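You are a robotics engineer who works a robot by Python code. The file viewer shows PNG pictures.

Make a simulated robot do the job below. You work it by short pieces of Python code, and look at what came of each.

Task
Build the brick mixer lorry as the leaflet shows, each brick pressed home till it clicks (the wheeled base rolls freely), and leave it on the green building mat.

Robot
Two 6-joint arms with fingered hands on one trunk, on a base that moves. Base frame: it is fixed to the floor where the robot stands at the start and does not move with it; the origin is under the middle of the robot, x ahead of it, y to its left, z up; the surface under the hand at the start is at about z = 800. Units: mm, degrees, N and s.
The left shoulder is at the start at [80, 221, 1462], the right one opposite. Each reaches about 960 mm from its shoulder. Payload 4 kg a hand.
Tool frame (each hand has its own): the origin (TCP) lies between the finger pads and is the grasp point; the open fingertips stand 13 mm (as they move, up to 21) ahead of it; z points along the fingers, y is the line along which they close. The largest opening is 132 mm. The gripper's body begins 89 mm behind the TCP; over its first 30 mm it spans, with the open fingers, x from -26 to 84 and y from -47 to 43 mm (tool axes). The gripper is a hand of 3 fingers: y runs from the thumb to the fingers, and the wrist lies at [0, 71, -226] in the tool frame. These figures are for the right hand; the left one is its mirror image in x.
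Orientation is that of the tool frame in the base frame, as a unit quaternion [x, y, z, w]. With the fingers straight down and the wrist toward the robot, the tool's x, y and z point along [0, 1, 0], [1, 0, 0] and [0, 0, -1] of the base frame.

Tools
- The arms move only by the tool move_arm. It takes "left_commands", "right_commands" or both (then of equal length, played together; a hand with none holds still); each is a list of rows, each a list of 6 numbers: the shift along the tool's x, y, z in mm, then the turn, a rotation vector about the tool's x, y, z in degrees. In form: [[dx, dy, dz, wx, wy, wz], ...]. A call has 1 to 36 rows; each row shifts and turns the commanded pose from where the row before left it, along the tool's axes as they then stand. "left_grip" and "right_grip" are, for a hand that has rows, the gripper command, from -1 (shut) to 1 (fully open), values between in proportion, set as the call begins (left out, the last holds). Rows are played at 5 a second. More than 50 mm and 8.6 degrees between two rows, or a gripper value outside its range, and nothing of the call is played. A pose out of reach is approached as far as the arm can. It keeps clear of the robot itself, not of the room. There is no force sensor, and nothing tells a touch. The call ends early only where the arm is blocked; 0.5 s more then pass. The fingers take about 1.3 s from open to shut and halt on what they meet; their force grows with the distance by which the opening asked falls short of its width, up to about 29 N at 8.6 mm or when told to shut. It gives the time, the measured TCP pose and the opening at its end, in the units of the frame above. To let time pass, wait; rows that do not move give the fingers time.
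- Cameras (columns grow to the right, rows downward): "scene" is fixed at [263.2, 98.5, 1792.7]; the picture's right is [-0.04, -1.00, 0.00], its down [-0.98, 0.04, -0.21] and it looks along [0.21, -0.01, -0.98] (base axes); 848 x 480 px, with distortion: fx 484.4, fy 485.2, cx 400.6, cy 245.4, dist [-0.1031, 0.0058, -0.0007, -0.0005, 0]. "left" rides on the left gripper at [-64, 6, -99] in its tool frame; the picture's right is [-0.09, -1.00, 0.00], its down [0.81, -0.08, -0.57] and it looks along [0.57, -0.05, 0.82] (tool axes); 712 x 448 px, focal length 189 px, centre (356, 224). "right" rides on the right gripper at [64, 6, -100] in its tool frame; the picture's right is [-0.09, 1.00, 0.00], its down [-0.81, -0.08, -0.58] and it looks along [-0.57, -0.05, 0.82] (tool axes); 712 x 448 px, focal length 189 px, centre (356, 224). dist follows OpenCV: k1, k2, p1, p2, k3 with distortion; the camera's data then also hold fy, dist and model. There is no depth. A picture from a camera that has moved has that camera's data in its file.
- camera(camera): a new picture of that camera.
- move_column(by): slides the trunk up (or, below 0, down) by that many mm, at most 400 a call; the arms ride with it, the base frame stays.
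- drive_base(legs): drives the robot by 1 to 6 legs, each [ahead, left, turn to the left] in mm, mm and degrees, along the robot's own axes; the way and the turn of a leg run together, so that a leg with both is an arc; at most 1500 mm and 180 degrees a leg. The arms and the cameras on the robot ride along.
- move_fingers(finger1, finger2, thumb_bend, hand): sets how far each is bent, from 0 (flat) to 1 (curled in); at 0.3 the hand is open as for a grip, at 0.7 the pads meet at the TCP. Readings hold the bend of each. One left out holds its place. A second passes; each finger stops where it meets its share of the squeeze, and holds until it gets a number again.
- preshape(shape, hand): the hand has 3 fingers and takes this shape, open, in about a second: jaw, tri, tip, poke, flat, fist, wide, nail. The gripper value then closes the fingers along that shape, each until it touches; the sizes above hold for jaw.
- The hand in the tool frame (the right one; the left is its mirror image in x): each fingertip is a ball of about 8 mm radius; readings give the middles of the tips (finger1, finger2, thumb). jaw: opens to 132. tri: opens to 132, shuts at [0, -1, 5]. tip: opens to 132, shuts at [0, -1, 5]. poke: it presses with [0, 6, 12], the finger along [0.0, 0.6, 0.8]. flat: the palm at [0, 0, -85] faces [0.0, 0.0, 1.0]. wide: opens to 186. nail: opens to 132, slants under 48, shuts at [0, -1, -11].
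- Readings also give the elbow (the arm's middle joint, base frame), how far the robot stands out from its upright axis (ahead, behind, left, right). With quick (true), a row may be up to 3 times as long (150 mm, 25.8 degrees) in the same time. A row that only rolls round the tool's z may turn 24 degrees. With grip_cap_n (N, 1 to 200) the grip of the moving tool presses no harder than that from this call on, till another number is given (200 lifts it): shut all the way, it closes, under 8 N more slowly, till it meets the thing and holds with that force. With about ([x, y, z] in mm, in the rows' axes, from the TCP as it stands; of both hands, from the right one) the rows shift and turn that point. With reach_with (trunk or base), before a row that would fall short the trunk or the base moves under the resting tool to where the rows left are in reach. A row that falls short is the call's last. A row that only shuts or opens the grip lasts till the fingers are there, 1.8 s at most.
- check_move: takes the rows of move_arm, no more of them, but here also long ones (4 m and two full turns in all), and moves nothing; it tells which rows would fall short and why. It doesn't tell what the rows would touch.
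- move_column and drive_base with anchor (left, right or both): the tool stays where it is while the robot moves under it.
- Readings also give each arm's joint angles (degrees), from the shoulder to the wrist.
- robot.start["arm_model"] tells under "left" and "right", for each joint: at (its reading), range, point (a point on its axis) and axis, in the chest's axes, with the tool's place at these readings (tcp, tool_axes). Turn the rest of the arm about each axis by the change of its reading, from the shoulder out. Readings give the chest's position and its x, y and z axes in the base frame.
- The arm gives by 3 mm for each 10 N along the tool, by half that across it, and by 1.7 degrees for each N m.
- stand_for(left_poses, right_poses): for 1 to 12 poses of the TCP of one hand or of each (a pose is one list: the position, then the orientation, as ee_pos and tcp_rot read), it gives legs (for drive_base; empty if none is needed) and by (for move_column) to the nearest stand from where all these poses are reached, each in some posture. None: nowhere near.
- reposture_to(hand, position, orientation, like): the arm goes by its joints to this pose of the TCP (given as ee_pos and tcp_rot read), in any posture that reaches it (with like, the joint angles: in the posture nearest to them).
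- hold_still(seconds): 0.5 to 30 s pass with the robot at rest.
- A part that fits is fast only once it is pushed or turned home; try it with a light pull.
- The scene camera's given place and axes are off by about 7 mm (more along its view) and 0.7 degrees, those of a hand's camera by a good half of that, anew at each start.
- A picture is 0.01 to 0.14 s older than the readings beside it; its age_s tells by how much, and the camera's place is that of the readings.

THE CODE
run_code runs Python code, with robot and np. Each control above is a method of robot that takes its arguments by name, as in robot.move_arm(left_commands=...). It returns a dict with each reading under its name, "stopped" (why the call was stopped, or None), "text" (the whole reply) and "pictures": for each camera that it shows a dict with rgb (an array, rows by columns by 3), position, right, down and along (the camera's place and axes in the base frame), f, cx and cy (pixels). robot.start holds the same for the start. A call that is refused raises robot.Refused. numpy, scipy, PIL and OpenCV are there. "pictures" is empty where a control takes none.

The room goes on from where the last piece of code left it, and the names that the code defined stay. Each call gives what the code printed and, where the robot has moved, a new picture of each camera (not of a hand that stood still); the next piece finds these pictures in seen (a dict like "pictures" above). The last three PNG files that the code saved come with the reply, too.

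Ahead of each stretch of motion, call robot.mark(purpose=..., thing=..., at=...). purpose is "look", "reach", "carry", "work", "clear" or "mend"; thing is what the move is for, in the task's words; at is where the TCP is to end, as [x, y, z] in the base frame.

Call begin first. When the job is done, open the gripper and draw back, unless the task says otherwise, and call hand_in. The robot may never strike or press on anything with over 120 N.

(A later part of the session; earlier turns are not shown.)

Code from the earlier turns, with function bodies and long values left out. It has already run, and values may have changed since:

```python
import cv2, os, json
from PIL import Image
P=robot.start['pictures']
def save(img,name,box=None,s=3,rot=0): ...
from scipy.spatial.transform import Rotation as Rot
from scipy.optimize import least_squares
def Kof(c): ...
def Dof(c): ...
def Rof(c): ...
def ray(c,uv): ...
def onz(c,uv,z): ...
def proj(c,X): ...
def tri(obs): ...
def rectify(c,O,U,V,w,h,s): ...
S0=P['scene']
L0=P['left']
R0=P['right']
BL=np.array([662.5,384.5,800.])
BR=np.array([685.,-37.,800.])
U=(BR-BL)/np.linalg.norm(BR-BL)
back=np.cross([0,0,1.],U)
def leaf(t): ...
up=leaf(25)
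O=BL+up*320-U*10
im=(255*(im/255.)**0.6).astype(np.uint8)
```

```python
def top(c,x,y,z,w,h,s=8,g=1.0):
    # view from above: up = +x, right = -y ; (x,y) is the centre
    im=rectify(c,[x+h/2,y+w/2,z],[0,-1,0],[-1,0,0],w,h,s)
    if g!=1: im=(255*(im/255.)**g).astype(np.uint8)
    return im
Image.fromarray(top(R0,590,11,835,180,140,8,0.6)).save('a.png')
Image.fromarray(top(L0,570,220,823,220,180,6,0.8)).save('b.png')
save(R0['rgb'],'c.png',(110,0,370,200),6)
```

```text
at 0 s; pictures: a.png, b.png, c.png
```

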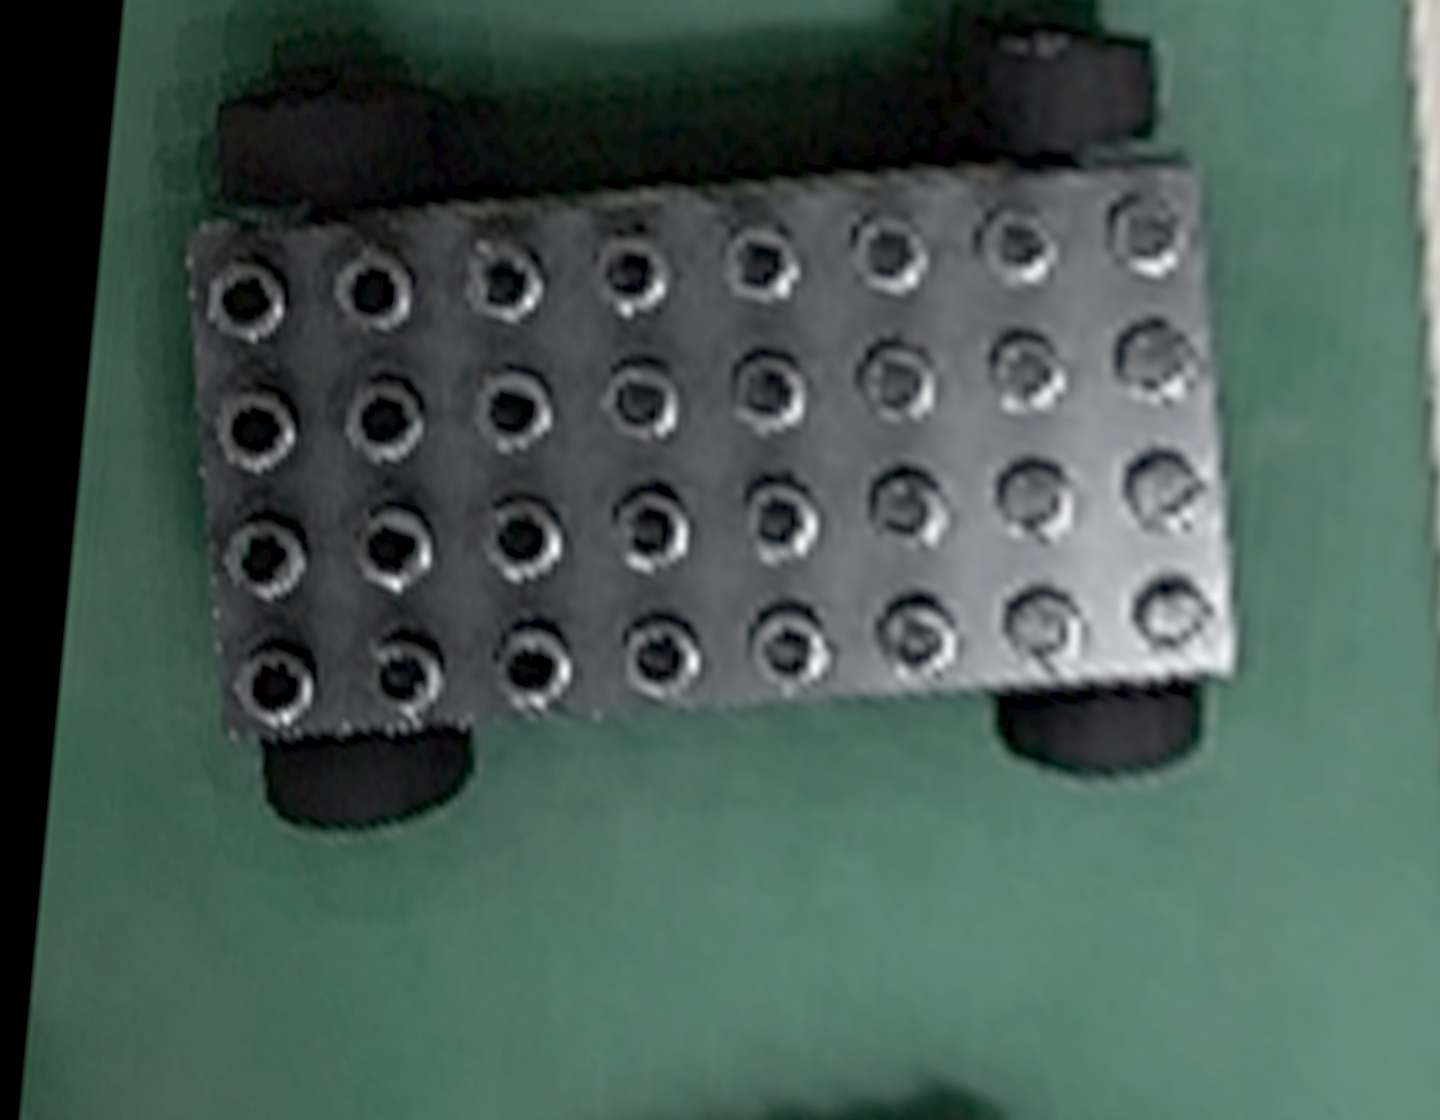

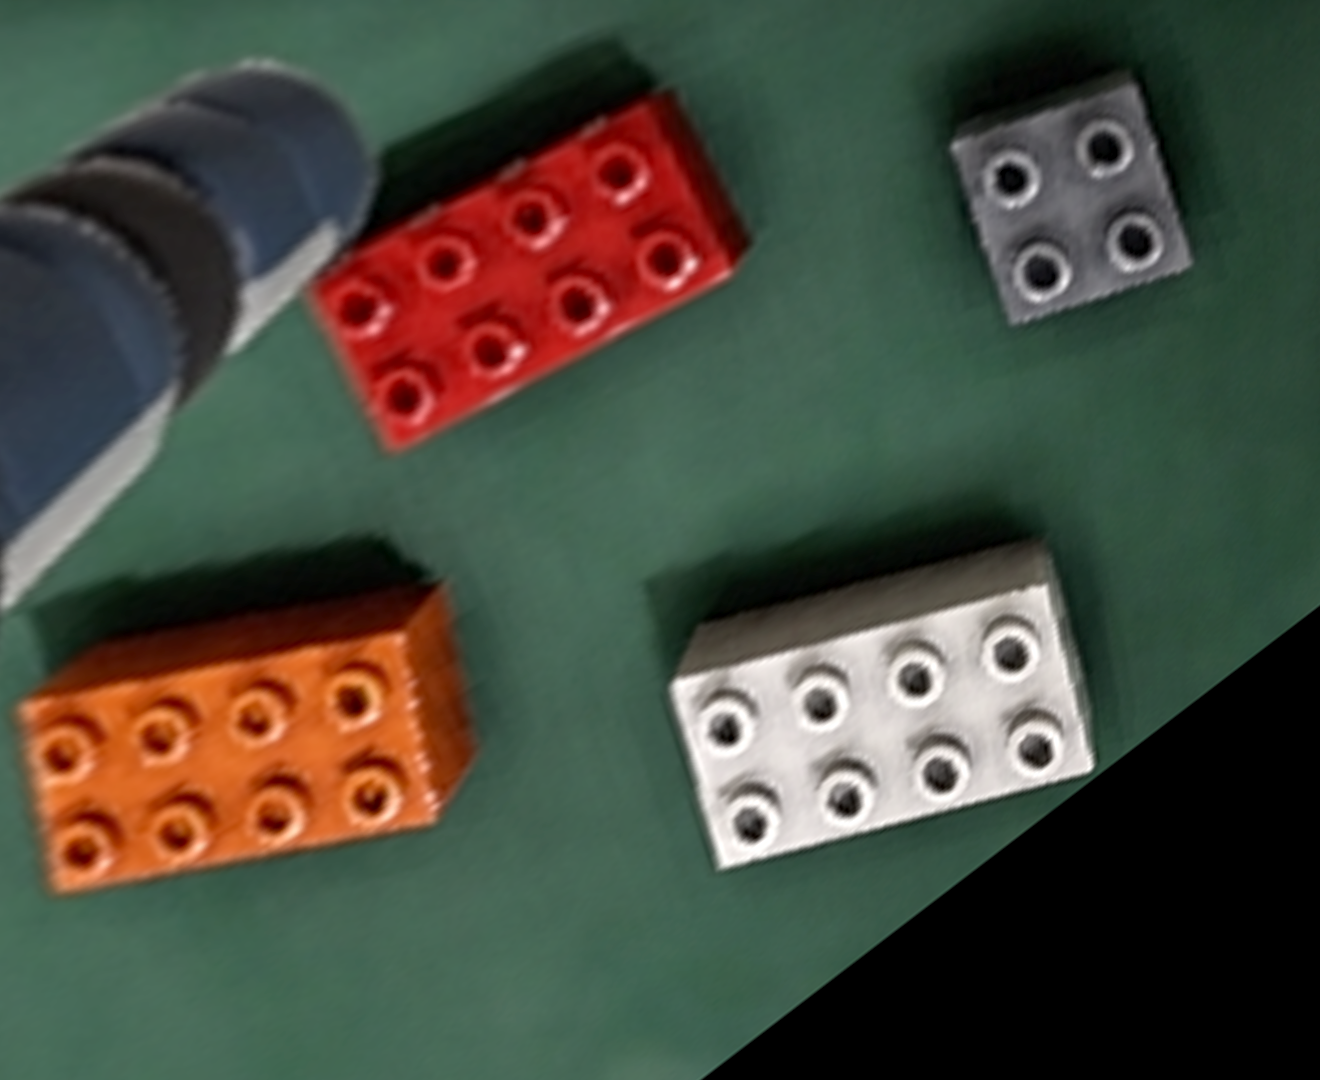

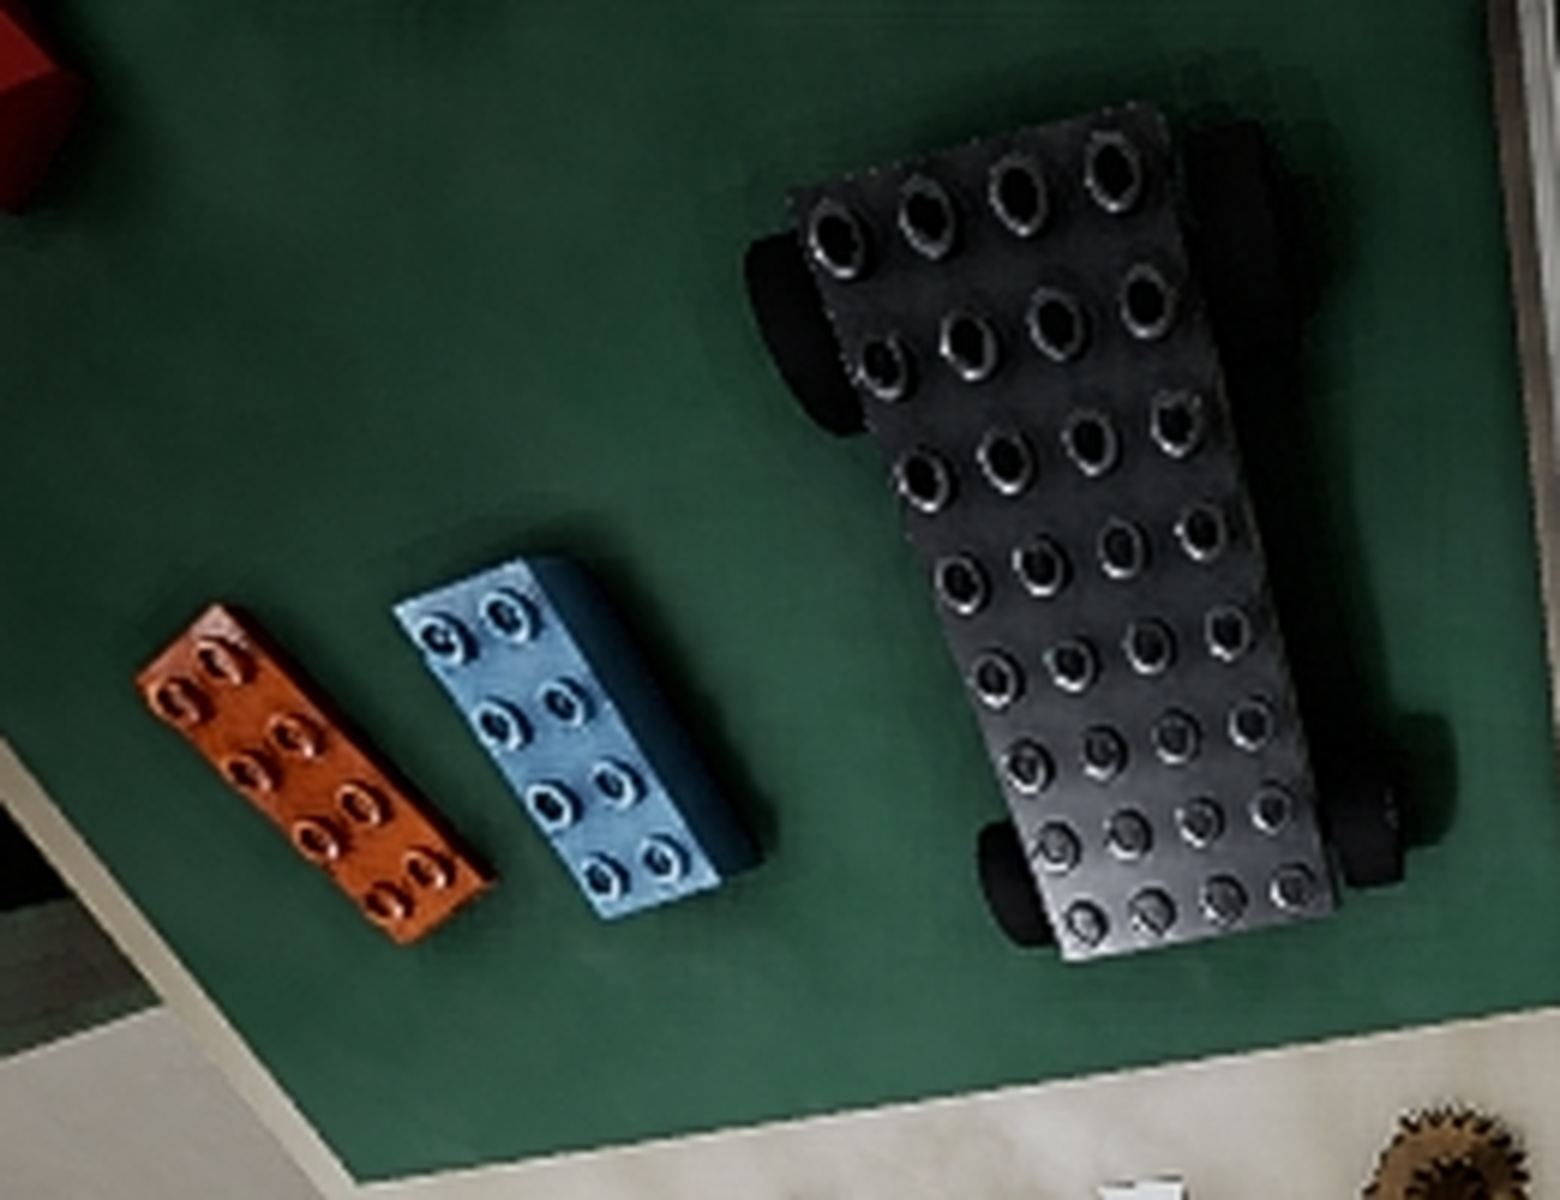

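```python
AM=robot.start['arm_model']
RD=np.array([[0,1,0],[1,0,0],[0,0,-1.]]).T
def Rz(a): return Rot.from_euler('z',a,degrees=True).as_matrix()
def Ryaw(a): return Rz(a)@RD
def fk(hand,q):
    m=AM[hand]; p=np.array(m['tcp'],float); R=np.array(m['tool_axes'],float).T; pts=[np.array(x,float) for x in m['point']]
    for i in range(6,-1,-1):
        ax=np.array(m['axis'][i],float)
        if np.linalg.norm(ax)<.5: continue
        Q=Rot.from_rotvec(ax/np.linalg.norm(ax)*np.radians(q[i]-m['at'][i])).as_matrix(); o=np.array(m['point'][i])
        p=o+Q@(p-o); R=Q@R
        for j in range(i+1,7): pts[j]=o+Q@(pts[j]-o)
    C=np.array(last['chest axes']).T; c=np.array(last['chest position'])
    return c+C@p, C@R, [c+C@x for x in pts]
def ik(hand,p,R,q0=None,dz=0):
    q0=np.array(last[hand+'_joint angles'] if q0 is None else q0,float)
    def f(q):
        a,B,_=fk(hand,q); return np.r_[a+[0,0,dz]-p,200*Rot.from_matrix(B@R.T).as_rotvec(),1e-3*(q-q0)]
    r=least_squares(f,q0); return r.x,np.linalg.norm(r.fun[:6])
last=robot.start
def pose(hand,r=None):
    r=r or last
    return np.array(r[hand+'_ee_pos'],float),Rot.from_quat(r[hand+'_tcp_rot']).as_matrix()
cmd={h:pose(h) for h in ('left','right')}
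print(fk('left',last['left_joint angles'])[:2],cmd['left'])
for n,p,y in [('orange hover',(534,290,920),-80),('orange',(534,290,825),-80),('place',(606,-36,855),4),('placehigh',(603,36,960),4),('black',(373,215,825),90),('black-',(373,215,825),-90),('black0',(373,215,825),0),('slope',(394,127,825),-62),('slope2',(394,127,825),118),('plate',(389,-3,815),-68),('blue',(461,-2,825),-80),('grey',(620,154,825),18)]:
    q,e=ik('left',np.array(p),Ryaw(y),[0,20,0,60,0,-90,0]); print(n,q,round(e,2),fk('left',q)[2][3])
print(last['text'])
```

```text
(array([ 724.71,  221.46, 1002.81]), array([[ 0.  ,  0.88,  0.48],
       [ 1.  , -0.  ,  0.  ],
       [ 0.  ,  0.48, -0.88]])) (array([729. , 221.5, 999.4]), array([[-0.  ,  0.88,  0.48],
       [ 1.  ,  0.  ,  0.  ],
       [-0.  ,  0.48, -0.88]]))
orange hover [  -0.13   13.45   -0.     89.46  -41.25 -106.34  -90.72] 0.0 [ 204.35  221.18 1106.15]
orange [ -0.13  13.84   0.    73.07 -39.37 -94.1  -80.22] 0.0 [ 206.75  221.17 1106.99]
place [-23.02  53.33   0.    12.1   17.17 -97.43  24.26] 20.15 [ 377.97   95.   1268.47]
placehigh [ -16.92   41.41    0.     51.54   17.37 -129.72   27.63] 0.0 [ 344.8   140.98 1205.87]
black [ 12.38 -12.24   0.   102.41  39.36 -98.05  80.56] 0.0 [  38.75  212.34 1087.56]
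black- [-14.77 -11.78  -0.   102.01 -39.07 -99.6  -78.72] 0.0 [  42.08  231.54 1087.23]
black0 [  -1.02   -2.56   -0.     93.04    0.86 -130.46    1.34] 0.0 [ 101.34  221.09 1085.74]
slope [ -24.33    0.09    0.     90.15  -27.2  -120.8   -45.34] 0.0 [ 115.35  205.62 1087.12]
slope2 [ -6.51 -14.86   0.   104.63  34.72 -68.45 117.64] 0.0 [  21.1   228.22 1089.89]
plate [ -40.87   10.28    0.     76.15  -20.11 -121.54  -32.27] 0.0 [ 159.08  153.32 1099.83]
blue [ -36.72   18.11   -0.     67.02  -28.76 -113.66  -48.22] 0.0 [ 202.62  130.25 1117.42]
grey [ -4.33  49.97   0.    12.1   14.28 -97.68  19.65] 9.05 [ 390.93  197.97 1249.86]
time: 0.0
left_ee_pos: [729.0, 221.5, 999.4]
left_tcp_rot: [0.685, 0.686, 0.175, 0.175]
left_opening: 132.0
left_shape: jaw
left_bend: [0.3, 0.3, 0.3]
left_fingertips: [[-11.8, 73.3, 4.7], [12.3, 73.6, 5.6], [0.2, -74.4, 3.4]]
left_joint angles: [0.0, 37.2, 0.0, 67.2, 0.0, -115.6, 0.0]
left_elbow: [337.3, 224.5, 1185.6]
right_ee_pos: [672.6, -48.8, 996.2]
right_tcp_rot: [0.707, 0.707, -0.001, 0.0]
right_opening: 132.0
right_shape: jaw
right_bend: [0.3, 0.3, 0.3]
right_fingertips: [[11.4, 74.0, 5.3], [-11.4, 73.9, 5.9], [-0.9, -74.9, 4.0]]
right_joint angles: [-14.6, 65.8, 0.0, 10.6, 10.3, -115.0, 15.7]
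right_elbow: [428.4, -131.3, 1345.0]
trunk travel left (down, up): [-715.0, 125.0]
robot x, y, heading: [2.0, 2.6, -0.1]
stands out: [807.0, 290.0, 293.0, 308.0]
chest position: [6.1, 1.4, 1461.9]
chest axes: [[1.0, 0.0, -0.004], [0.0, 1.0, -0.0005], [0.004, 0.0005, 1.0]]
at 0 s; pictures: none, as the robot has not moved
```

```python
def ikb(hand,p,R,dz=0,seeds=None):
    rg=np.array(AM[hand]['range'],float); lo=rg[:,0].copy(); hi=rg[:,1].copy(); lo[2]=-1e-3; hi[2]=1e-3
    out=[]
    for q0 in seeds or [[0,20,0,60,0,-90,0],[0,20,0,60,30,-60,130],[0,20,0,60,-30,-60,-130]]:
        def f(q):
            a,B,_=fk(hand,q); return np.r_[a+[0,0,dz]-p,200*Rot.from_matrix(B@R.T).as_rotvec()]
        r=least_squares(f,np.clip(np.array(q0,float),lo+1e-4,hi-1e-4),bounds=(lo,hi),max_nfev=40)
        out.append((np.linalg.norm(r.fun),r.x))
        if out[-1][0]<.5: break
    e,q=min(out,key=lambda t:t[0]); return q,e
for hand in ('left','right'):
  for dz in (-100,0,100):
    for y in (4,184):
      for p in ((606,-36,855),(601,36,960)):
        q,e=ikb(hand,np.array(p),Ryaw(y),dz); print(hand,dz,y,p,q.round(0),round(e,1))
```

```text
left -100 4 (606, -36, 855) [ -24.   48.    0.   37.   20. -114.   33.] 31.3
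left -100 4 (601, 36, 960) [ -18.   29.    0.   79.   23. -115.   39.] 129.9
left -100 184 (606, -36, 855) [ -30.   24.    0.   80.  -24.  -71. -143.] 5.4
left -100 184 (601, 36, 960) [ -23.   23.    0.  100.  -18.  -86. -156.] 6.1
left 0 4 (606, -36, 855) [ -23.   40.    0.   38.   18. -106.   28.] 33.1
left 0 4 (601, 36, 960) [ -18.   40.    0.   49.   17. -115.   30.] 64.5
left 0 184 (606, -36, 855) [ -30.   24.    0.   63.  -27.  -55. -136.] 3.5
left 0 184 (601, 36, 960) [ -24.   18.    0.   89.  -21.  -72. -149.] 10.9
left 100 4 (606, -36, 855) [-24.  34.   0.  35.  17. -90.  25.] 70.5
left 100 4 (601, 36, 960) [ -17.   40.    0.   39.   15. -111.   23.] 17.5
left 100 184 (606, -36, 855) [ -29.   23.    0.   50.  -30.  -39. -130.] 27.0
left 100 184 (601, 36, 960) [ -24.   18.    0.   73.  -25.  -57. -142.] 13.1
right -100 4 (606, -36, 855) [ -18.   51.    0.   29.   11. -115.   17.] 45.4
right -100 4 (601, 36, 960) [ -25.   52.    0.   41.   19. -115.   33.] 105.2
right -100 184 (606, -36, 855) [ -23.   18.    0.   89.  -18.  -68. -155.] 19.3
right -100 184 (601, 36, 960) [ -29.   27.    0.   94.  -17.  -84. -157.] 4.2
right 0 4 (606, -36, 855) [ -18.   42.    0.   34.    9. -111.   14.] 16.2
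right 0 4 (601, 36, 960) [ -24.   50.    0.   32.   15. -115.   25.] 33.6
right 0 184 (606, -36, 855) [ -23.   17.    0.   73.  -20.  -53. -151.] 15.0
right 0 184 (601, 36, 960) [ -30.   22.    0.   83.  -20.  -69. -151.] 9.3
right 100 4 (606, -36, 855) [-18.  31.   0.  38.   9. -93.  13.] 62.4
right 100 4 (601, 36, 960) [ -24.   43.    0.   34.   13. -108.   21.] 27.3
right 100 184 (606, -36, 855) [ -23.   20.    0.   50.  -29.  -34. -140.] 14.9
right 100 184 (601, 36, 960) [ -31.   22.    0.   66.  -25.  -54. -142.] 12.8
at 0 s; pictures: none, as the robot has not moved
```

```python
def rod(ax,a):
    K=np.array([[0,-ax[2],ax[1]],[ax[2],0,-ax[0]],[-ax[1],ax[0],0]]); return np.eye(3)+np.sin(a)*K+(1-np.cos(a))*K@K
IDX=[0,1,3,4,5,6]
def fkj(hand,q):
    m=AM[hand]; Rr=np.eye(3); t=np.zeros(3); A=[];Pp=[]
    for i in IDX:
        ax=np.array(m['axis'][i],float); ax/=np.linalg.norm(ax); o=np.array(m['point'][i],float)
        A.append(Rr@ax);Pp.append(Rr@o+t)
        Q=rod(ax,np.radians(q[i]-m['at'][i])); t=t+Rr@(o-Q@o); Rr=Rr@Q
    p=Rr@np.array(m['tcp'])+t; R=Rr@np.array(m['tool_axes']).T
    J=np.array([np.r_[np.cross(a,p-o),200*a] for a,o in zip(A,Pp)]).T
    return p,R,J,Pp
def ikn(hand,p,R,sh=(0,0,0),q0=None):
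    C=np.array(last['chest axes']).T; c=np.array(last['chest position'])+np.array(sh)
    p=C.T@(np.array(p,float)-c); R=C.T@R; best=None
    rg=np.array(AM[hand]['range'])
    for s in ([q0] if q0 is not None else [[0,20,0,60,0,-90,0],[0,20,0,60,30,-60,130],[0,20,0,60,-30,-60,-130]]):
        q=np.array(s,float)
        for it in range(60):
            a,B,J,_=fkj(hand,q); e=np.r_[p-a,200*Rot.from_matrix(R@B.T).as_rotvec()]
            if np.linalg.norm(e)<.05: break
            d=np.degrees(np.linalg.solve(J.T@J+25*np.eye(6),J.T@e)); d*=min(1,15/np.abs(d).max()); q[IDX]+=d
        q=(q+180)%360-180
        mg=min(np.minimum(q-rg[:,0],rg[:,1]-q)[IDX]); sc=mg-100*np.linalg.norm(e)
        if best is None or sc>best[0]: best=(sc,q,np.linalg.norm(e),mg)
    return best[1:]
for hand in ('left','right'):
  for dz in (-100,0,100):
    for y in (4,184):
      for p in ((606,-36,855),(601,36,960)):
        q,e,mg=ikn(hand,p,Ryaw(y),(0,0,dz)); print(hand,dz,y,p,q.round(0),round(e,1),round(mg))
```

```text
left -100 4 (606, -36, 855) [ -23.   50.    0.   36.   20. -120.   32.] 0.0 -5
left -100 4 (601, 36, 960) [ -17.   43.    0.   66.   23. -144.   36.] 0.0 -29
left -100 184 (606, -36, 855) [ -30.   24.    0.   81.  -22.  -71. -145.] 0.0 27
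left -100 184 (601, 36, 960) [ -23.   23.    0.  100.  -17.  -86. -158.] 0.0 14
left 0 4 (606, -36, 855) [ -23.   49.    0.   22.   17. -106.   26.] 28.8 9
left 0 4 (601, 36, 960) [ -17.   41.    0.   52.   18. -130.   28.] 0.0 -15
left 0 184 (606, -36, 855) [ -30.   24.    0.   64.  -26.  -55. -137.] 0.0 35
left 0 184 (601, 36, 960) [ -23.   18.    0.   90.  -18.  -72. -153.] 0.0 19
left 100 4 (606, -36, 855) [-23.  53.   0.   0.  15. -87.  21.] 78.1 -2
left 100 4 (601, 36, 960) [ -17.   50.    0.   18.   14. -106.   20.] 2.6 9
left 100 184 (606, -36, 855) [ -30.   33.    0.   30.  -39.  -35. -119.] 0.0 28
left 100 184 (601, 36, 960) [ -23.   17.    0.   75.  -20.  -56. -147.] 0.0 25
right -100 4 (606, -36, 855) [ -18.   43.    0.   48.   11. -130.   18.] 0.0 -15
right -100 4 (601, 36, 960) [ -24.   48.    0.   56.   20. -140.   31.] 0.0 -25
right -100 184 (606, -36, 855) [ -21.   18.    0.   89.  -12.  -69. -162.] 0.0 10
right -100 184 (601, 36, 960) [ -29.   27.    0.   94.  -16.  -84. -158.] 0.0 14
right 0 4 (606, -36, 855) [ -18.   46.    0.   26.    9. -110.   14.] 10.4 5
right 0 4 (601, 36, 960) [ -24.   49.    0.   38.   15. -124.   24.] 0.0 -9
right 0 184 (606, -36, 855) [ -21.   17.    0.   73.  -14.  -53. -158.] 0.0 14
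right 0 184 (601, 36, 960) [ -29.   22.    0.   84.  -17.  -69. -154.] 0.0 18
right 100 4 (606, -36, 855) [-18.  53.   0.  -2.   8. -84.  10.] 52.8 -4
right 100 4 (601, 36, 960) [ -24.   48.    0.   24.   13. -109.   20.] 24.5 6
right 100 184 (606, -36, 855) [ -21.   23.    0.   48.  -20.  -34. -149.] 0.0 23
right 100 184 (601, 36, 960) [ -29.   22.    0.   68.  -20.  -54. -148.] 0.0 24
at 0 s; pictures: none, as the robot has not moved
```

```python
from scipy.spatial.transform import Slerp
from scipy.interpolate import PchipInterpolator
def path(start,wps,n=None,vmax=42,wmax=8.0):
    """smooth path through waypoints [(p,R),...]; returns list of poses"""
    W=[start]+[(np.array(p,float),R) for p,R in wps]
    seg=[max(np.linalg.norm(b[0]-a[0])/vmax,np.degrees(Rot.from_matrix(a[1].T@b[1]).magnitude())/wmax,1e-3) for a,b in zip(W,W[1:])]
    s=np.r_[0,np.cumsum(seg)]
    Pi=PchipInterpolator(s,np.array([w[0] for w in W])); Sl=Slerp(s,Rot.from_matrix([w[1] for w in W]))
    m=n or max(1,int(np.ceil(s[-1])))
    while True:
        w=np.ones(m)
        if m>=4: w[0]=.5;w[-1]=.4;w[-2]=.8
        t=np.clip(np.cumsum(w)/w.sum()*s[-1],0,s[-1])
        out=list(zip(Pi(t),Sl(t).as_matrix())); r=np.array(rows(start,out))
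        if n or (np.linalg.norm(r[:,:3],axis=1).max()<=min(49,vmax*1.15) and np.linalg.norm(r[:,3:],axis=1).max()<=8.5): return out
        m+=1
def rows(start,poses):
    p,R=start; out=[]
    for q,Q in poses:
        out.append(list(R.T@(q-p))+list(np.degrees(Rot.from_matrix(R.T@Q).as_rotvec()))); p,R=q,Q
    return [[float(x) for x in r] for r in out]
LOG=[]
def gv(o): return float(np.clip(o/66-1,-1,1))
def yawof(R): return np.degrees(np.arctan2(R[1,1],R[0,1]))
def status(h='left'):
    p,R=pose(h); e=Rot.from_matrix(R@cmd[h][1].T).as_rotvec(degrees=True)
    print(h,'t',last['time'],'pos',p,'yaw %.1f'%yawof(R),'err',p-cmd[h][0],e,'open',last[h+'_opening'],'tips',last[h+'_fingertips'],'stopped',last['stopped'],'chest',last['chest position'])
def go(left=None,right=None,lo=None,ro=None,check=False,vmax=42,n=None,**kw):
    global last
    W={h:w for h,w in (('left',left),('right',right)) if w is not None}
    Pt={h:path(cmd[h],w,n=n,vmax=vmax) for h,w in W.items()}
    m=max(len(x) for x in Pt.values())
    Pt={h:(x if len(x)==m else path(cmd[h],W[h],n=m,vmax=vmax)) for h,x in Pt.items()}
    a={h+'_commands':rows(cmd[h],x) for h,x in Pt.items()}
    if check:
        r=robot.check_move(**a); print(m,'rows:',r['text']); return Pt
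    if lo is not None: a['left_grip']=gv(lo)
    if ro is not None: a['right_grip']=gv(ro)
    r=robot.move_arm(**a,**kw); last=r
    for h,x in Pt.items(): cmd[h]=x[-1]
    LOG.append((dict(cmd),r))
    for h in Pt: status(h)
    if r['stopped']: print(r['text'])
    return r
Lw=[((534,290.5,915),Ryaw(-80))]
Rw=[((665,-110,996),Ryaw(-35)),((600,-270,1000),Ryaw(-90))]
Pt=go(Lw,Rw,check=True)
for h in Pt:
    q=last[h+'_joint angles']
    for p,R in Pt[h]:
        q,e,mg=ikn(h,p,R,q0=q); print(h,p,q.round(0),round(e,1),round(mg))
```

```text
12 rows: left hand would fall short: row 1, 2, 3, 4, 5, 6, 7, 8 (row 1: joint 5 at its end (1 is at the shoulder); short by 7.0 mm and 2.0 degrees; another posture of the arm reaches the last pose; with reach_with the robot looks for a place from which the rows are in reach)
right hand would fall short: row 2, 3, 4, 5, 6, 7, 8, 10 (row 2: joint 3 at its end (1 is at the shoulder); short by 9.0 mm and 6.0 degrees; another posture of the arm reaches the last pose; with reach_with the robot looks for a place from which the rows are in reach)
left fingertips at the last pose, as now bent (base frame): [[533.0, 215.0, 911.0], [557.0, 219.0, 911.0], [519.0, 364.0, 912.0]]
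right fingertips at the last pose, as now bent (base frame): [[608.0, -345.0, 998.0], [584.0, -345.0, 998.0], [596.0, -196.0, 999.0]]
left [719.89 224.72 995.46] [   0.   37.    0.   66.   -2. -116.   -4.] 0.0 -1
left [701.66 231.17 987.57] [   1.   35.    0.   68.   -6. -118.  -13.] 0.0 -3
left [683.44 237.62 979.68] [   1.   33.    0.   71.  -10. -119.  -23.] 0.0 -4
left [665.21 244.07 971.79] [   1.   31.    0.   73.  -15. -120.  -32.] 0.0 -5
left [646.99 250.52 963.9 ] [   1.   29.    0.   75.  -19. -119.  -41.] 0.0 -4
left [628.77 256.97 956.02] [   1.   27.    0.   77.  -24. -119.  -50.] 0.0 -4
left [610.54 263.42 948.13] [   1.   25.    0.   79.  -28. -117.  -58.] 0.0 -2
left [592.32 269.86 940.24] [   1.   22.    0.   81.  -32. -115.  -67.] 0.0 0
left [574.09 276.31 932.35] [   1.   20.    0.   84.  -35. -113.  -74.] 0.0 2
left [555.87 282.76 924.47] [   0.   17.    0.   86.  -38. -110.  -82.] 0.0 5
left [541.29 287.92 918.16] [   0.   15.    0.   88.  -40. -107.  -87.] 0.0 8
left [534.  290.5 915. ] [  -0.   13.    0.   89.  -41. -106.  -90.] 0.0 9
right [672.45 -54.51 996.14] [ -14.   67.    0.    8.   12. -113.   19.] 2.2 2
right [671.36 -67.38 996.05] [ -12.   71.    0.   -1.   16. -106.   24.] 0.0 -3
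right [669.43 -82.06 996.01] [ -10.   75.    0.  -10.   20. -100.   28.] 0.0 -12
right [666.89 -98.38 996.  ] [ -8.  78.   0. -18.  23. -94.  32.] 0.0 -20
right [ 663.85 -116.23  996.01] [ -5.  81.   0. -24.  26. -89.  35.] 0.0 -26
right [ 658.7  -136.02  996.21] [ -3.  83.   0. -30.  29. -83.  38.] 0.0 -32
right [ 651.17 -157.82  996.62] [ -0.  86.   0. -37.  33. -77.  40.] 0.0 -39
right [ 641.55 -181.58  997.22] [  2.  88.   0. -43.  36. -72.  41.] 0.0 -45
right [ 630.11 -207.23  997.96] [  5.  91.   0. -49.  40. -67.  42.] 0.0 -51
right [ 617.15 -234.71  998.83] [  9.  92.   0. -54.  44. -62.  42.] 0.0 -56
right [ 605.89 -257.96  999.6 ] [ 12.  94.   0. -58.  47. -58.  42.] 0.0 -60
right [ 600. -270. 1000.] [ 13.  94.   0. -60.  49. -57.  41.] 0.0 -62
at 0 s; pictures: scene
```

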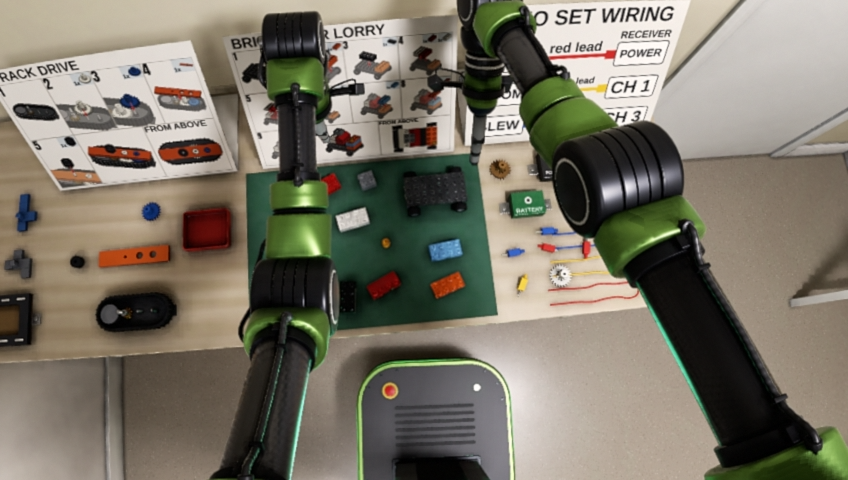

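```python
def jway(hand,p,R,seed=None,k=6,bias=None):
    q0=np.array(last[hand+'_joint angles'],float)
    q1,e,mg=ikn(hand,p,R,q0=seed); print(hand,'goal joints',q1.round(0),e,mg)
    a0,B0,_=fk(hand,q0); dp=cmd[hand][0]-a0; dr=Rot.from_matrix(cmd[hand][1]@B0.T).as_rotvec()
    out=[]
    for t in np.linspace(0,1,k+1)[1:-1]:
        q=q0+(q1-q0)*t
        if bias is not None: q=q+np.array(bias)*np.sin(np.pi*t)
        a,B,_=fk(hand,q); out.append((a+dp*(1-t),Rot.from_rotvec(dr*(1-t)).as_matrix()@B))
    return out+[(np.array(p,float),R)]
Lw=jway('left',(534,290.5,915),Ryaw(-80),[0,20,0,60,-30,-90,-80],bias=[0,0,0,0,0,2,0])
Rw=jway('right',(600,-270,1000),Ryaw(-90),[0,30,0,60,30,-90,80],bias=[0,0,0,0,0,2,0])
Pt=go(Lw,Rw,check=True)
nl=np.cross(U,leaf(27)); nl*=-np.sign(nl[0])
for h in Pt:
    for p,R in Pt[h]:
        f=p+R@np.array([0,74,5]); print(h,p,'tilt',np.degrees(np.arccos(-R[2,2])).round(0),'finger-leaflet',((f-BL)@nl).round(0))
print(((cmd['left'][0]+cmd['left'][1]@np.array([0,74,5]))-BL)@nl)
```

```text
left goal joints [  -0.   13.    0.   89.  -41. -106.  -90.] 7.632728627118997e-05 9.306624625472324
right goal joints [  13.   26.    0.   84.   43. -114.   94.] 0.00015691821750006573 1.262502010490607
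13 rows: every row is in reach
left fingertips at the last pose, as now bent (base frame): [[533.0, 215.0, 911.0], [557.0, 219.0, 911.0], [519.0, 364.0, 912.0]]
right fingertips at the last pose, as now bent (base frame): [[608.0, -345.0, 998.0], [584.0, -345.0, 998.0], [596.0, -196.0, 999.0]]
left [726.   222.58 994.7 ] tilt 29.0 finger-leaflet -5.0
left [718.45 225.02 985.41] tilt 30.0 finger-leaflet -1.0
left [709.04 227.76 976.25] tilt 30.0 finger-leaflet 5.0
left [697.25 230.92 967.22] tilt 29.0 finger-leaflet 14.0
left [683.57 234.76 958.31] tilt 27.0 finger-leaflet 25.0
left [667.65 239.43 949.62] tilt 25.0 finger-leaflet 38.0
left [649.95 245.03 941.38] tilt 22.0 finger-leaflet 52.0
left [630.32 251.7  933.74] tilt 19.0 finger-leaflet 69.0
left [609.25 259.36 927.05] tilt 15.0 finger-leaflet 88.0
left [586.71 268.11 921.49] tilt 11.0 finger-leaflet 109.0
left [563.36 277.7  917.83] tilt 6.0 finger-leaflet 131.0
left [543.94 286.09 915.68] tilt 2.0 finger-leaflet 151.0
left [534.  290.5 915. ] tilt 0.0 finger-leaflet 161.0
right [679.91 -58.25 992.85] tilt 1.0 finger-leaflet 26.0
right [692.11 -77.73 987.04] tilt 3.0 finger-leaflet 16.0
right [699.8  -97.99 982.68] tilt 5.0 finger-leaflet 12.0
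right [ 705.33 -119.2   979.13] tilt 6.0 finger-leaflet 11.0
right [ 706.86 -140.59  977.27] tilt 7.0 finger-leaflet 16.0
right [ 704.07 -162.13  976.37] tilt 8.0 finger-leaflet 25.0
right [ 699.03 -183.14  976.17] tilt 8.0 finger-leaflet 37.0
right [ 688.46 -203.54  977.7 ] tilt 7.0 finger-leaflet 55.0
right [ 674.17 -222.53  980.26] tilt 6.0 finger-leaflet 78.0
right [ 655.27 -240.1   984.6 ] tilt 5.0 finger-leaflet 105.0
right [ 632.77 -255.08  990.39] tilt 3.0 finger-leaflet 136.0
right [ 611.57 -265.41  996.52] tilt 1.0 finger-leaflet 164.0
right [ 600. -270. 1000.] tilt 0.0 finger-leaflet 179.0
-6.710162814194143
at 0 s; pictures: scene
```

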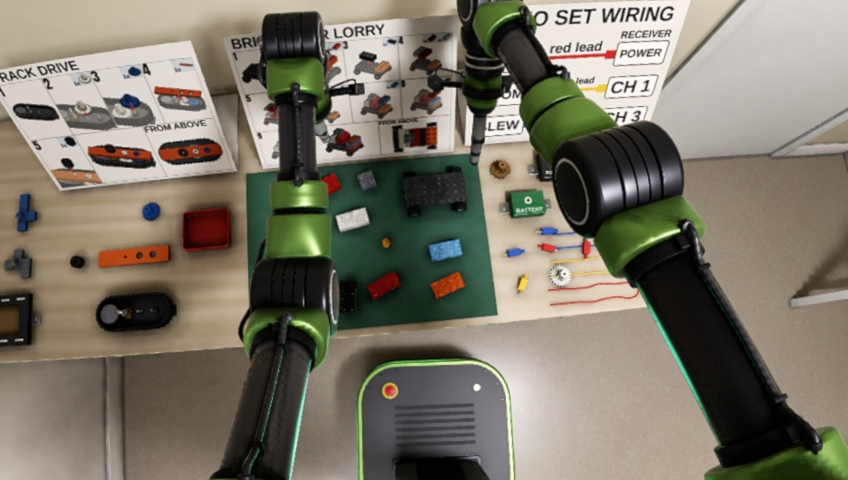

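```python
def Ry(a): return Rot.from_euler('y',a,degrees=True).as_matrix()
def leanway(hand,pts,yaws,tmin):
    q=np.array(last[hand+'_joint angles'],float); out=[]
    for p,y,t0 in zip(pts,yaws,tmin):
        for t in np.arange(t0,50,1.):
            R=Ry(-t)@Ryaw(y); q1,e,mg=ikn(hand,p,R,q0=q)
            if mg>2.0 and e<.5: break
        print(hand,p,y,t,q1.round(0),mg); q=q1; out.append((np.array(p,float),R))
    return out
Lw=leanway('left',[(690,228,985),(630,250,962),(575,274,936),(534,290.5,915)],[-12,-38,-62,-80],[29,20,10,0])
Rw=leanway('right',[(655,-85,985),(628,-150,978),(605,-220,975),(595,-270,975)],[-15,-42,-70,-90],[0,0,0,0])
Pt=go(Lw,Rw,check=True)
for h in Pt:
    print(h,[(int(np.degrees(np.arccos(-R[2,2]))),int((p+R@np.array([0,74,5])-BL)@nl)) for p,R in Pt[h]])
```

```text
left (690, 228, 985) -12 34.0 [  -1.   27.    0.   81.   -8. -113.  -12.] 2.3159279612752357
left (630, 250, 962) -38 27.0 [  -2.   19.    0.   88.  -25. -113.  -39.] 2.2330454809866893
left (575, 274, 936) -62 10.0 [  -1.   17.    0.   87.  -37. -112.  -70.] 3.188321295630004
left (534, 290.5, 915) -80 0.0 [  -0.   13.    0.   89.  -41. -106.  -90.] 9.306515119853316
right (655, -85, 985) -15 49.0 [-15.  93.   0. -71.  35. -12.  -9.] -72.80821842466746
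right (628, -150, 978) -42 49.0 [ -3.  91.   0. -78. 102. -25. -66.] -80.4295373085458
right (605, -220, 975) -70 49.0 [ 10.  88.   0. -81. 110. -46. -64.] -83.44031359318559
right (595, -270, 975) -90 49.0 [ 19.  85.   0. -81. 110. -58. -56.] -82.62168387254339
17 rows: right hand would fall short: row 1, 2, 3, 4, 5, 6, 7, 8, 9, 10, 12 (row 1: joint 3 at its end (1 is at the shoulder); short by 1.0 mm and 3.0 degrees; another posture of the arm reaches the last pose; with reach_with the robot looks for a place from which the rows are in reach)
left fingertips at the last pose, as now bent (base frame): [[533.0, 215.0, 911.0], [557.0, 219.0, 911.0], [519.0, 364.0, 912.0]]
right fingertips at the last pose, as now bent (base frame): [[602.0, -345.0, 983.0], [587.0, -345.0, 965.0], [594.0, -196.0, 975.0]]
left [(29, 1), (32, 16), (33, 30), (32, 40), (30, 49), (29, 58), (27, 68), (25, 76), (22, 85), (18, 93), (15, 101), (12, 111), (8, 121), (6, 133), (3, 145), (1, 155), (0, 160)]
right [(3, 34), (11, 40), (19, 47), (26, 57), (34, 68), (42, 80), (49, 92), (48, 99), (48, 109), (49, 119), (48, 128), (49, 137), (48, 145), (49, 153), (49, 161), (48, 166), (49, 169)]
at 0 s; pictures: scene
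```

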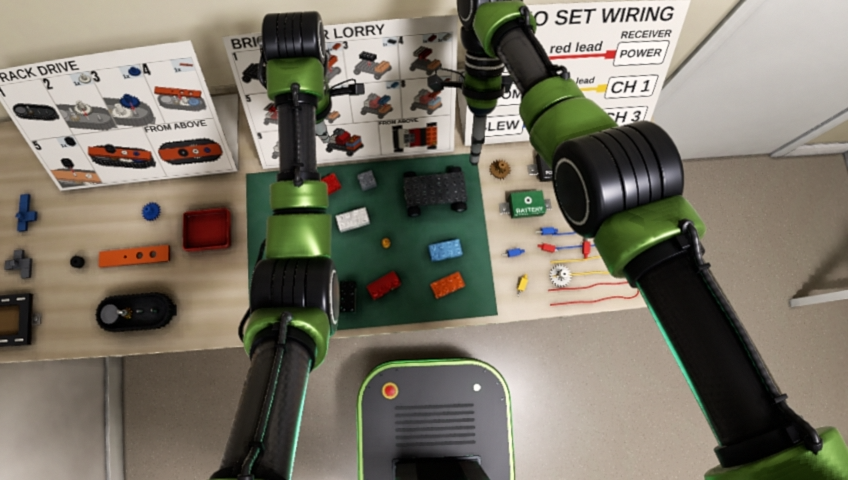

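```python
def leanway(hand,pts,yaws,tmin):
    q=np.array(last[hand+'_joint angles'],float); out=[]
    for p,y,t0 in zip(pts,yaws,tmin):
        for t in np.arange(t0,50,1.):
            s=q.copy(); s[1]=25; s[3]=70
            R=Ry(-t)@Ryaw(y); q1,e,mg=ikn(hand,p,R,q0=s)
            if mg>2.0 and e<.5: break
        print(hand,p,y,t,q1.round(0),mg); q=q1; out.append((np.array(p,float),R))
    return out
Rw=leanway('right',[(668,-70,985),(650,-120,970),(625,-185,960),(605,-240,958),(595,-270,960)],[-8,-28,-55,-78,-90],[0,0,0,0,0])
Pt=go(Lw,Rw,check=True)
for h in Pt:
    print(h,[(int(np.degrees(np.arccos(-R[2,2]))),int((p+R@np.array([0,74,5])-BL)@nl)) for p,R in Pt[h]])
print(onz(S0,[[470,146],[640,131]],800))
```

```text
right (668, -70, 985) -8 33.0 [ -15.   27.    0.   80.    7. -113.   24.] 2.442590486874707
right (650, -120, 970) -28 27.0 [  -7.   24.    0.   83.   20. -113.   38.] 2.2041861156614715
right (625, -185, 960) -55 16.0 [   3.   23.    0.   82.   34. -113.   59.] 2.2742859018509165
right (605, -240, 958) -78 1.0 [   9.   26.    0.   77.   41. -113.   81.] 2.0306698524084936
right (595, -270, 960) -90 0.0 [  13.   24.    0.   81.   42. -110.   90.] 5.3415917056326805
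16 rows: right hand would fall short: row 1, 2, 3, 4, 5, 7, 10, 11, 12, 13, 14 (row 1: joint 3 at its end (1 is at the shoulder); short by 1.0 mm and 3.0 degrees; another posture of the arm reaches the last pose; with reach_with the robot looks for a place from which the rows are in reach)
left fingertips at the last pose, as now bent (base frame): [[533.0, 215.0, 911.0], [556.0, 220.0, 911.0], [519.0, 364.0, 912.0]]
right fingertips at the last pose, as now bent (base frame): [[603.0, -345.0, 958.0], [579.0, -345.0, 958.0], [591.0, -196.0, 959.0]]
left [(29, 1), (32, 18), (33, 31), (31, 42), (30, 52), (28, 62), (27, 72), (23, 81), (20, 89), (16, 98), (12, 108), (9, 119), (6, 131), (3, 144), (1, 155), (0, 160)]
right [(4, 34), (12, 40), (20, 46), (28, 55), (31, 60), (29, 64), (27, 71), (23, 78), (20, 86), (17, 96), (13, 106), (9, 117), (4, 129), (0, 143), (0, 157), (0, 165)]
[[ 695.59  -73.22  800.  ]
 [ 721.8  -469.32  800.  ]]
at 0 s; pictures: scene
```

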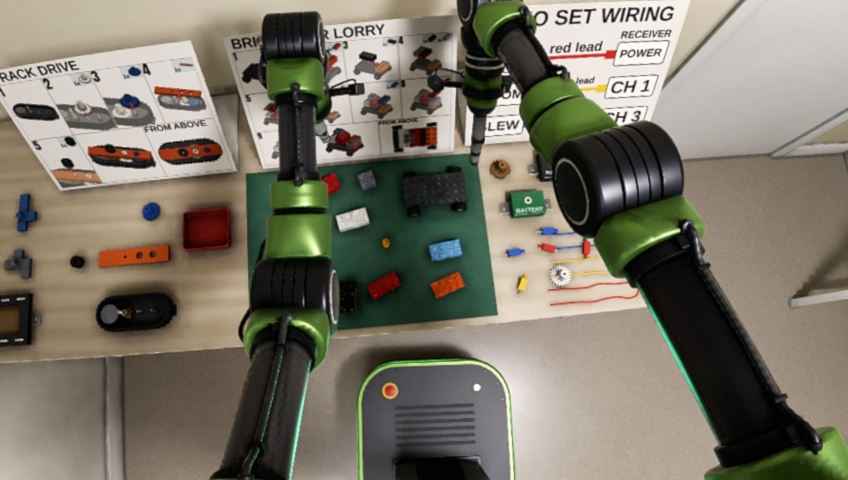

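```python
Rw=jway('right',(590,-270,975),Ryaw(-90),[0,30,0,60,30,-90,80],bias=[0,-4,0,3,0,1,0])
Pt=go(Lw,Rw,check=True)
for h in Pt:
    print(h,[(tuple(p.round(0).astype(int).tolist()),int(np.degrees(np.arccos(-R[2,2]))),int((p+R@np.array([0,74,5])-BL)@nl)) for p,R in Pt[h]])
```

```text
right goal joints [  13.   24.    0.   84.   42. -112.   92.] 0.00010189824070303756 3.2276622893002127
13 rows: every row is in reach
left fingertips at the last pose, as now bent (base frame): [[533.0, 215.0, 911.0], [557.0, 219.0, 911.0], [519.0, 364.0, 912.0]]
right fingertips at the last pose, as now bent (base frame): [[598.0, -345.0, 972.0], [574.0, -345.0, 972.0], [586.0, -196.0, 974.0]]
left [((717, 223, 995), 30, 3), ((694, 227, 987), 33, 24), ((675, 232, 979), 32, 38), ((658, 238, 973), 30, 51), ((641, 245, 967), 28, 63), ((626, 252, 960), 25, 75), ((611, 258, 953), 21, 86), ((597, 264, 947), 16, 98), ((583, 271, 940), 12, 110), ((568, 277, 932), 8, 124), ((553, 283, 925), 4, 140), ((540, 288, 918), 1, 153), ((534, 290, 915), 0, 160)]
right [((677, -59, 988), 0, 25), ((684, -81, 973), 2, 16), ((685, -102, 960), 4, 14), ((684, -125, 950), 5, 16), ((681, -146, 943), 6, 22), ((674, -167, 938), 6, 33), ((665, -187, 937), 6, 48), ((655, -206, 939), 5, 67), ((642, -224, 942), 5, 88), ((628, -240, 950), 3, 113), ((612, -255, 960), 2, 140), ((598, -265, 970), 0, 163), ((590, -270, 975), 0, 176)]
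at 0 s; pictures: scene
```

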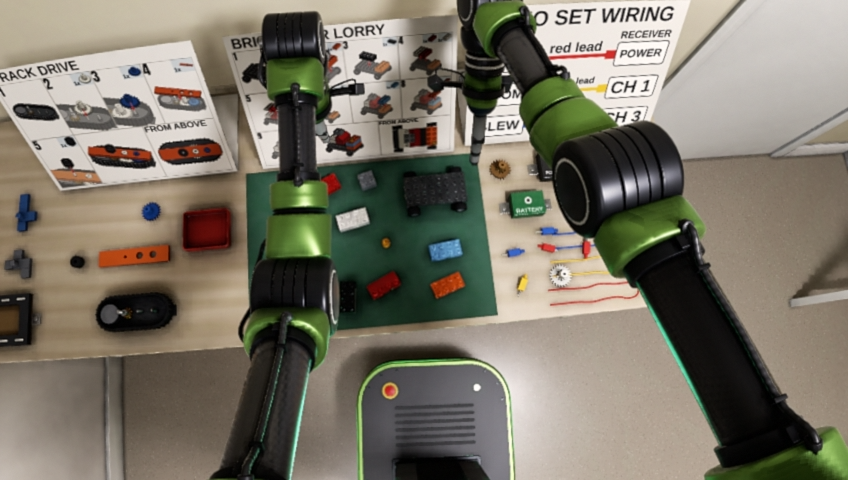

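```python
robot.mark(purpose="reach",thing="orange brick",at=[534,290,822])
r=go(Lw,Rw,lo=88,ro=50)
print(r['pictures'].keys())
```

```text
left t 4.0 pos [531.8 290.6 916.6] yaw -80.2 err [-2.2  0.1  1.6] [ 0.1   0.12 -0.24] open 87.3 tips [[-12.3, 52.2, 4.7], [11.9, 51.9, 5.3], [0.0, -53.2, 4.0]] stopped None chest [2.8, 0.2, 1462.3]
right t 4.0 pos [ 585.2 -271.8  978. ] yaw -89.9 err [-4.8 -1.8  3. ] [ 0.34 -0.23  0.11] open 49.6 tips [[11.4, 33.4, 4.9], [-11.2, 32.3, 4.5], [-0.4, -34.2, 3.7]] stopped None chest [2.8, 0.2, 1462.3]
dict_keys([])
at 4 s; pictures: scene, right, left
```

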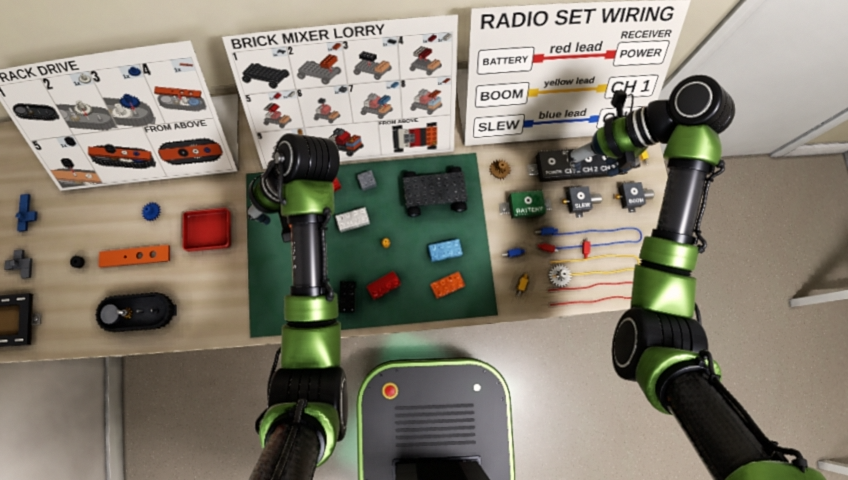

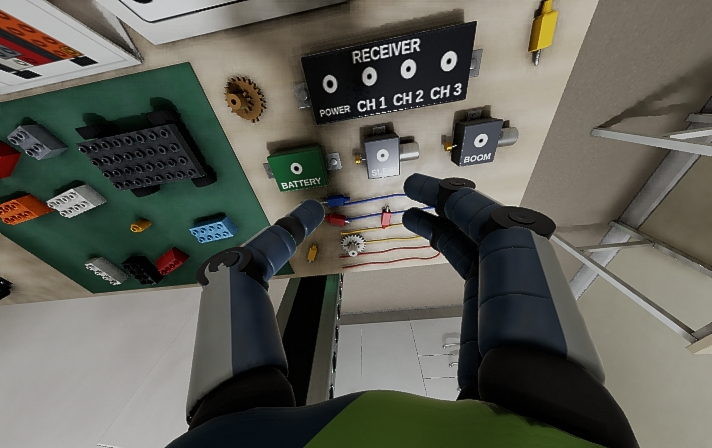

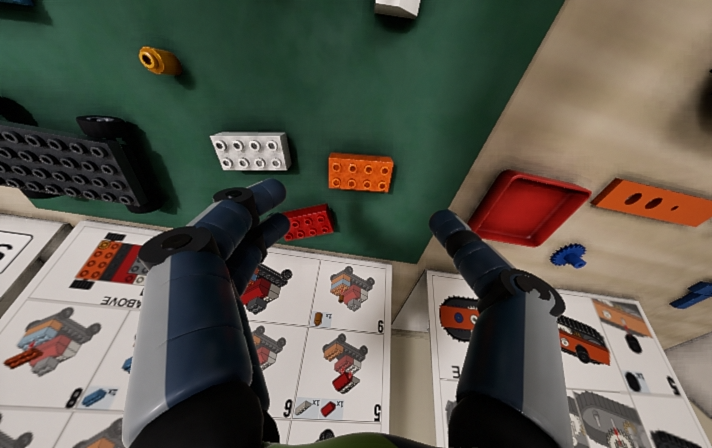

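```python
L1=seen['left'];R1=seen['right'];S1=seen['scene']
PL={0:(L0,pose('left',robot.start)),1:(L1,pose('left'))}
print({k:v for k,v in L1.items() if k!='rgb'})
p,R=pose('left'); print(R.T@(L1['position']-p),R.T@Rof(L1))
p,R=pose('left',robot.start); print(R.T@(L0['position']-p),R.T@Rof(L0))
Image.fromarray(top(L1,560,235,828,200,140,7,0.8)).save('a.png')
Image.fromarray(rectify(L1,O,U,-up,450,340,3.2)).save('b.png')
save(L1['rgb'],'c.png',(200,110,420,250),7)
```

```text
{'position': array([ 470. ,  272.3, 1015. ]), 'right': array([-0.26,  0.97,  0.  ]), 'down': array([0.79, 0.21, 0.57]), 'along': array([ 0.55,  0.15, -0.82]), 'f': 188.8, 'cx': 356.0, 'cy': 224.0, 'age_s': 0.036}
[-64.19   7.35 -98.3 ] [[-0.09  0.82  0.57]
 [-1.   -0.08 -0.05]
 [-0.   -0.57  0.82]]
[ -65.07    5.92 -100.32] [[-0.09  0.82  0.57]
 [-1.   -0.08 -0.05]
 [-0.   -0.57  0.82]]
at 4 s; pictures: a.png, b.png, c.png
```

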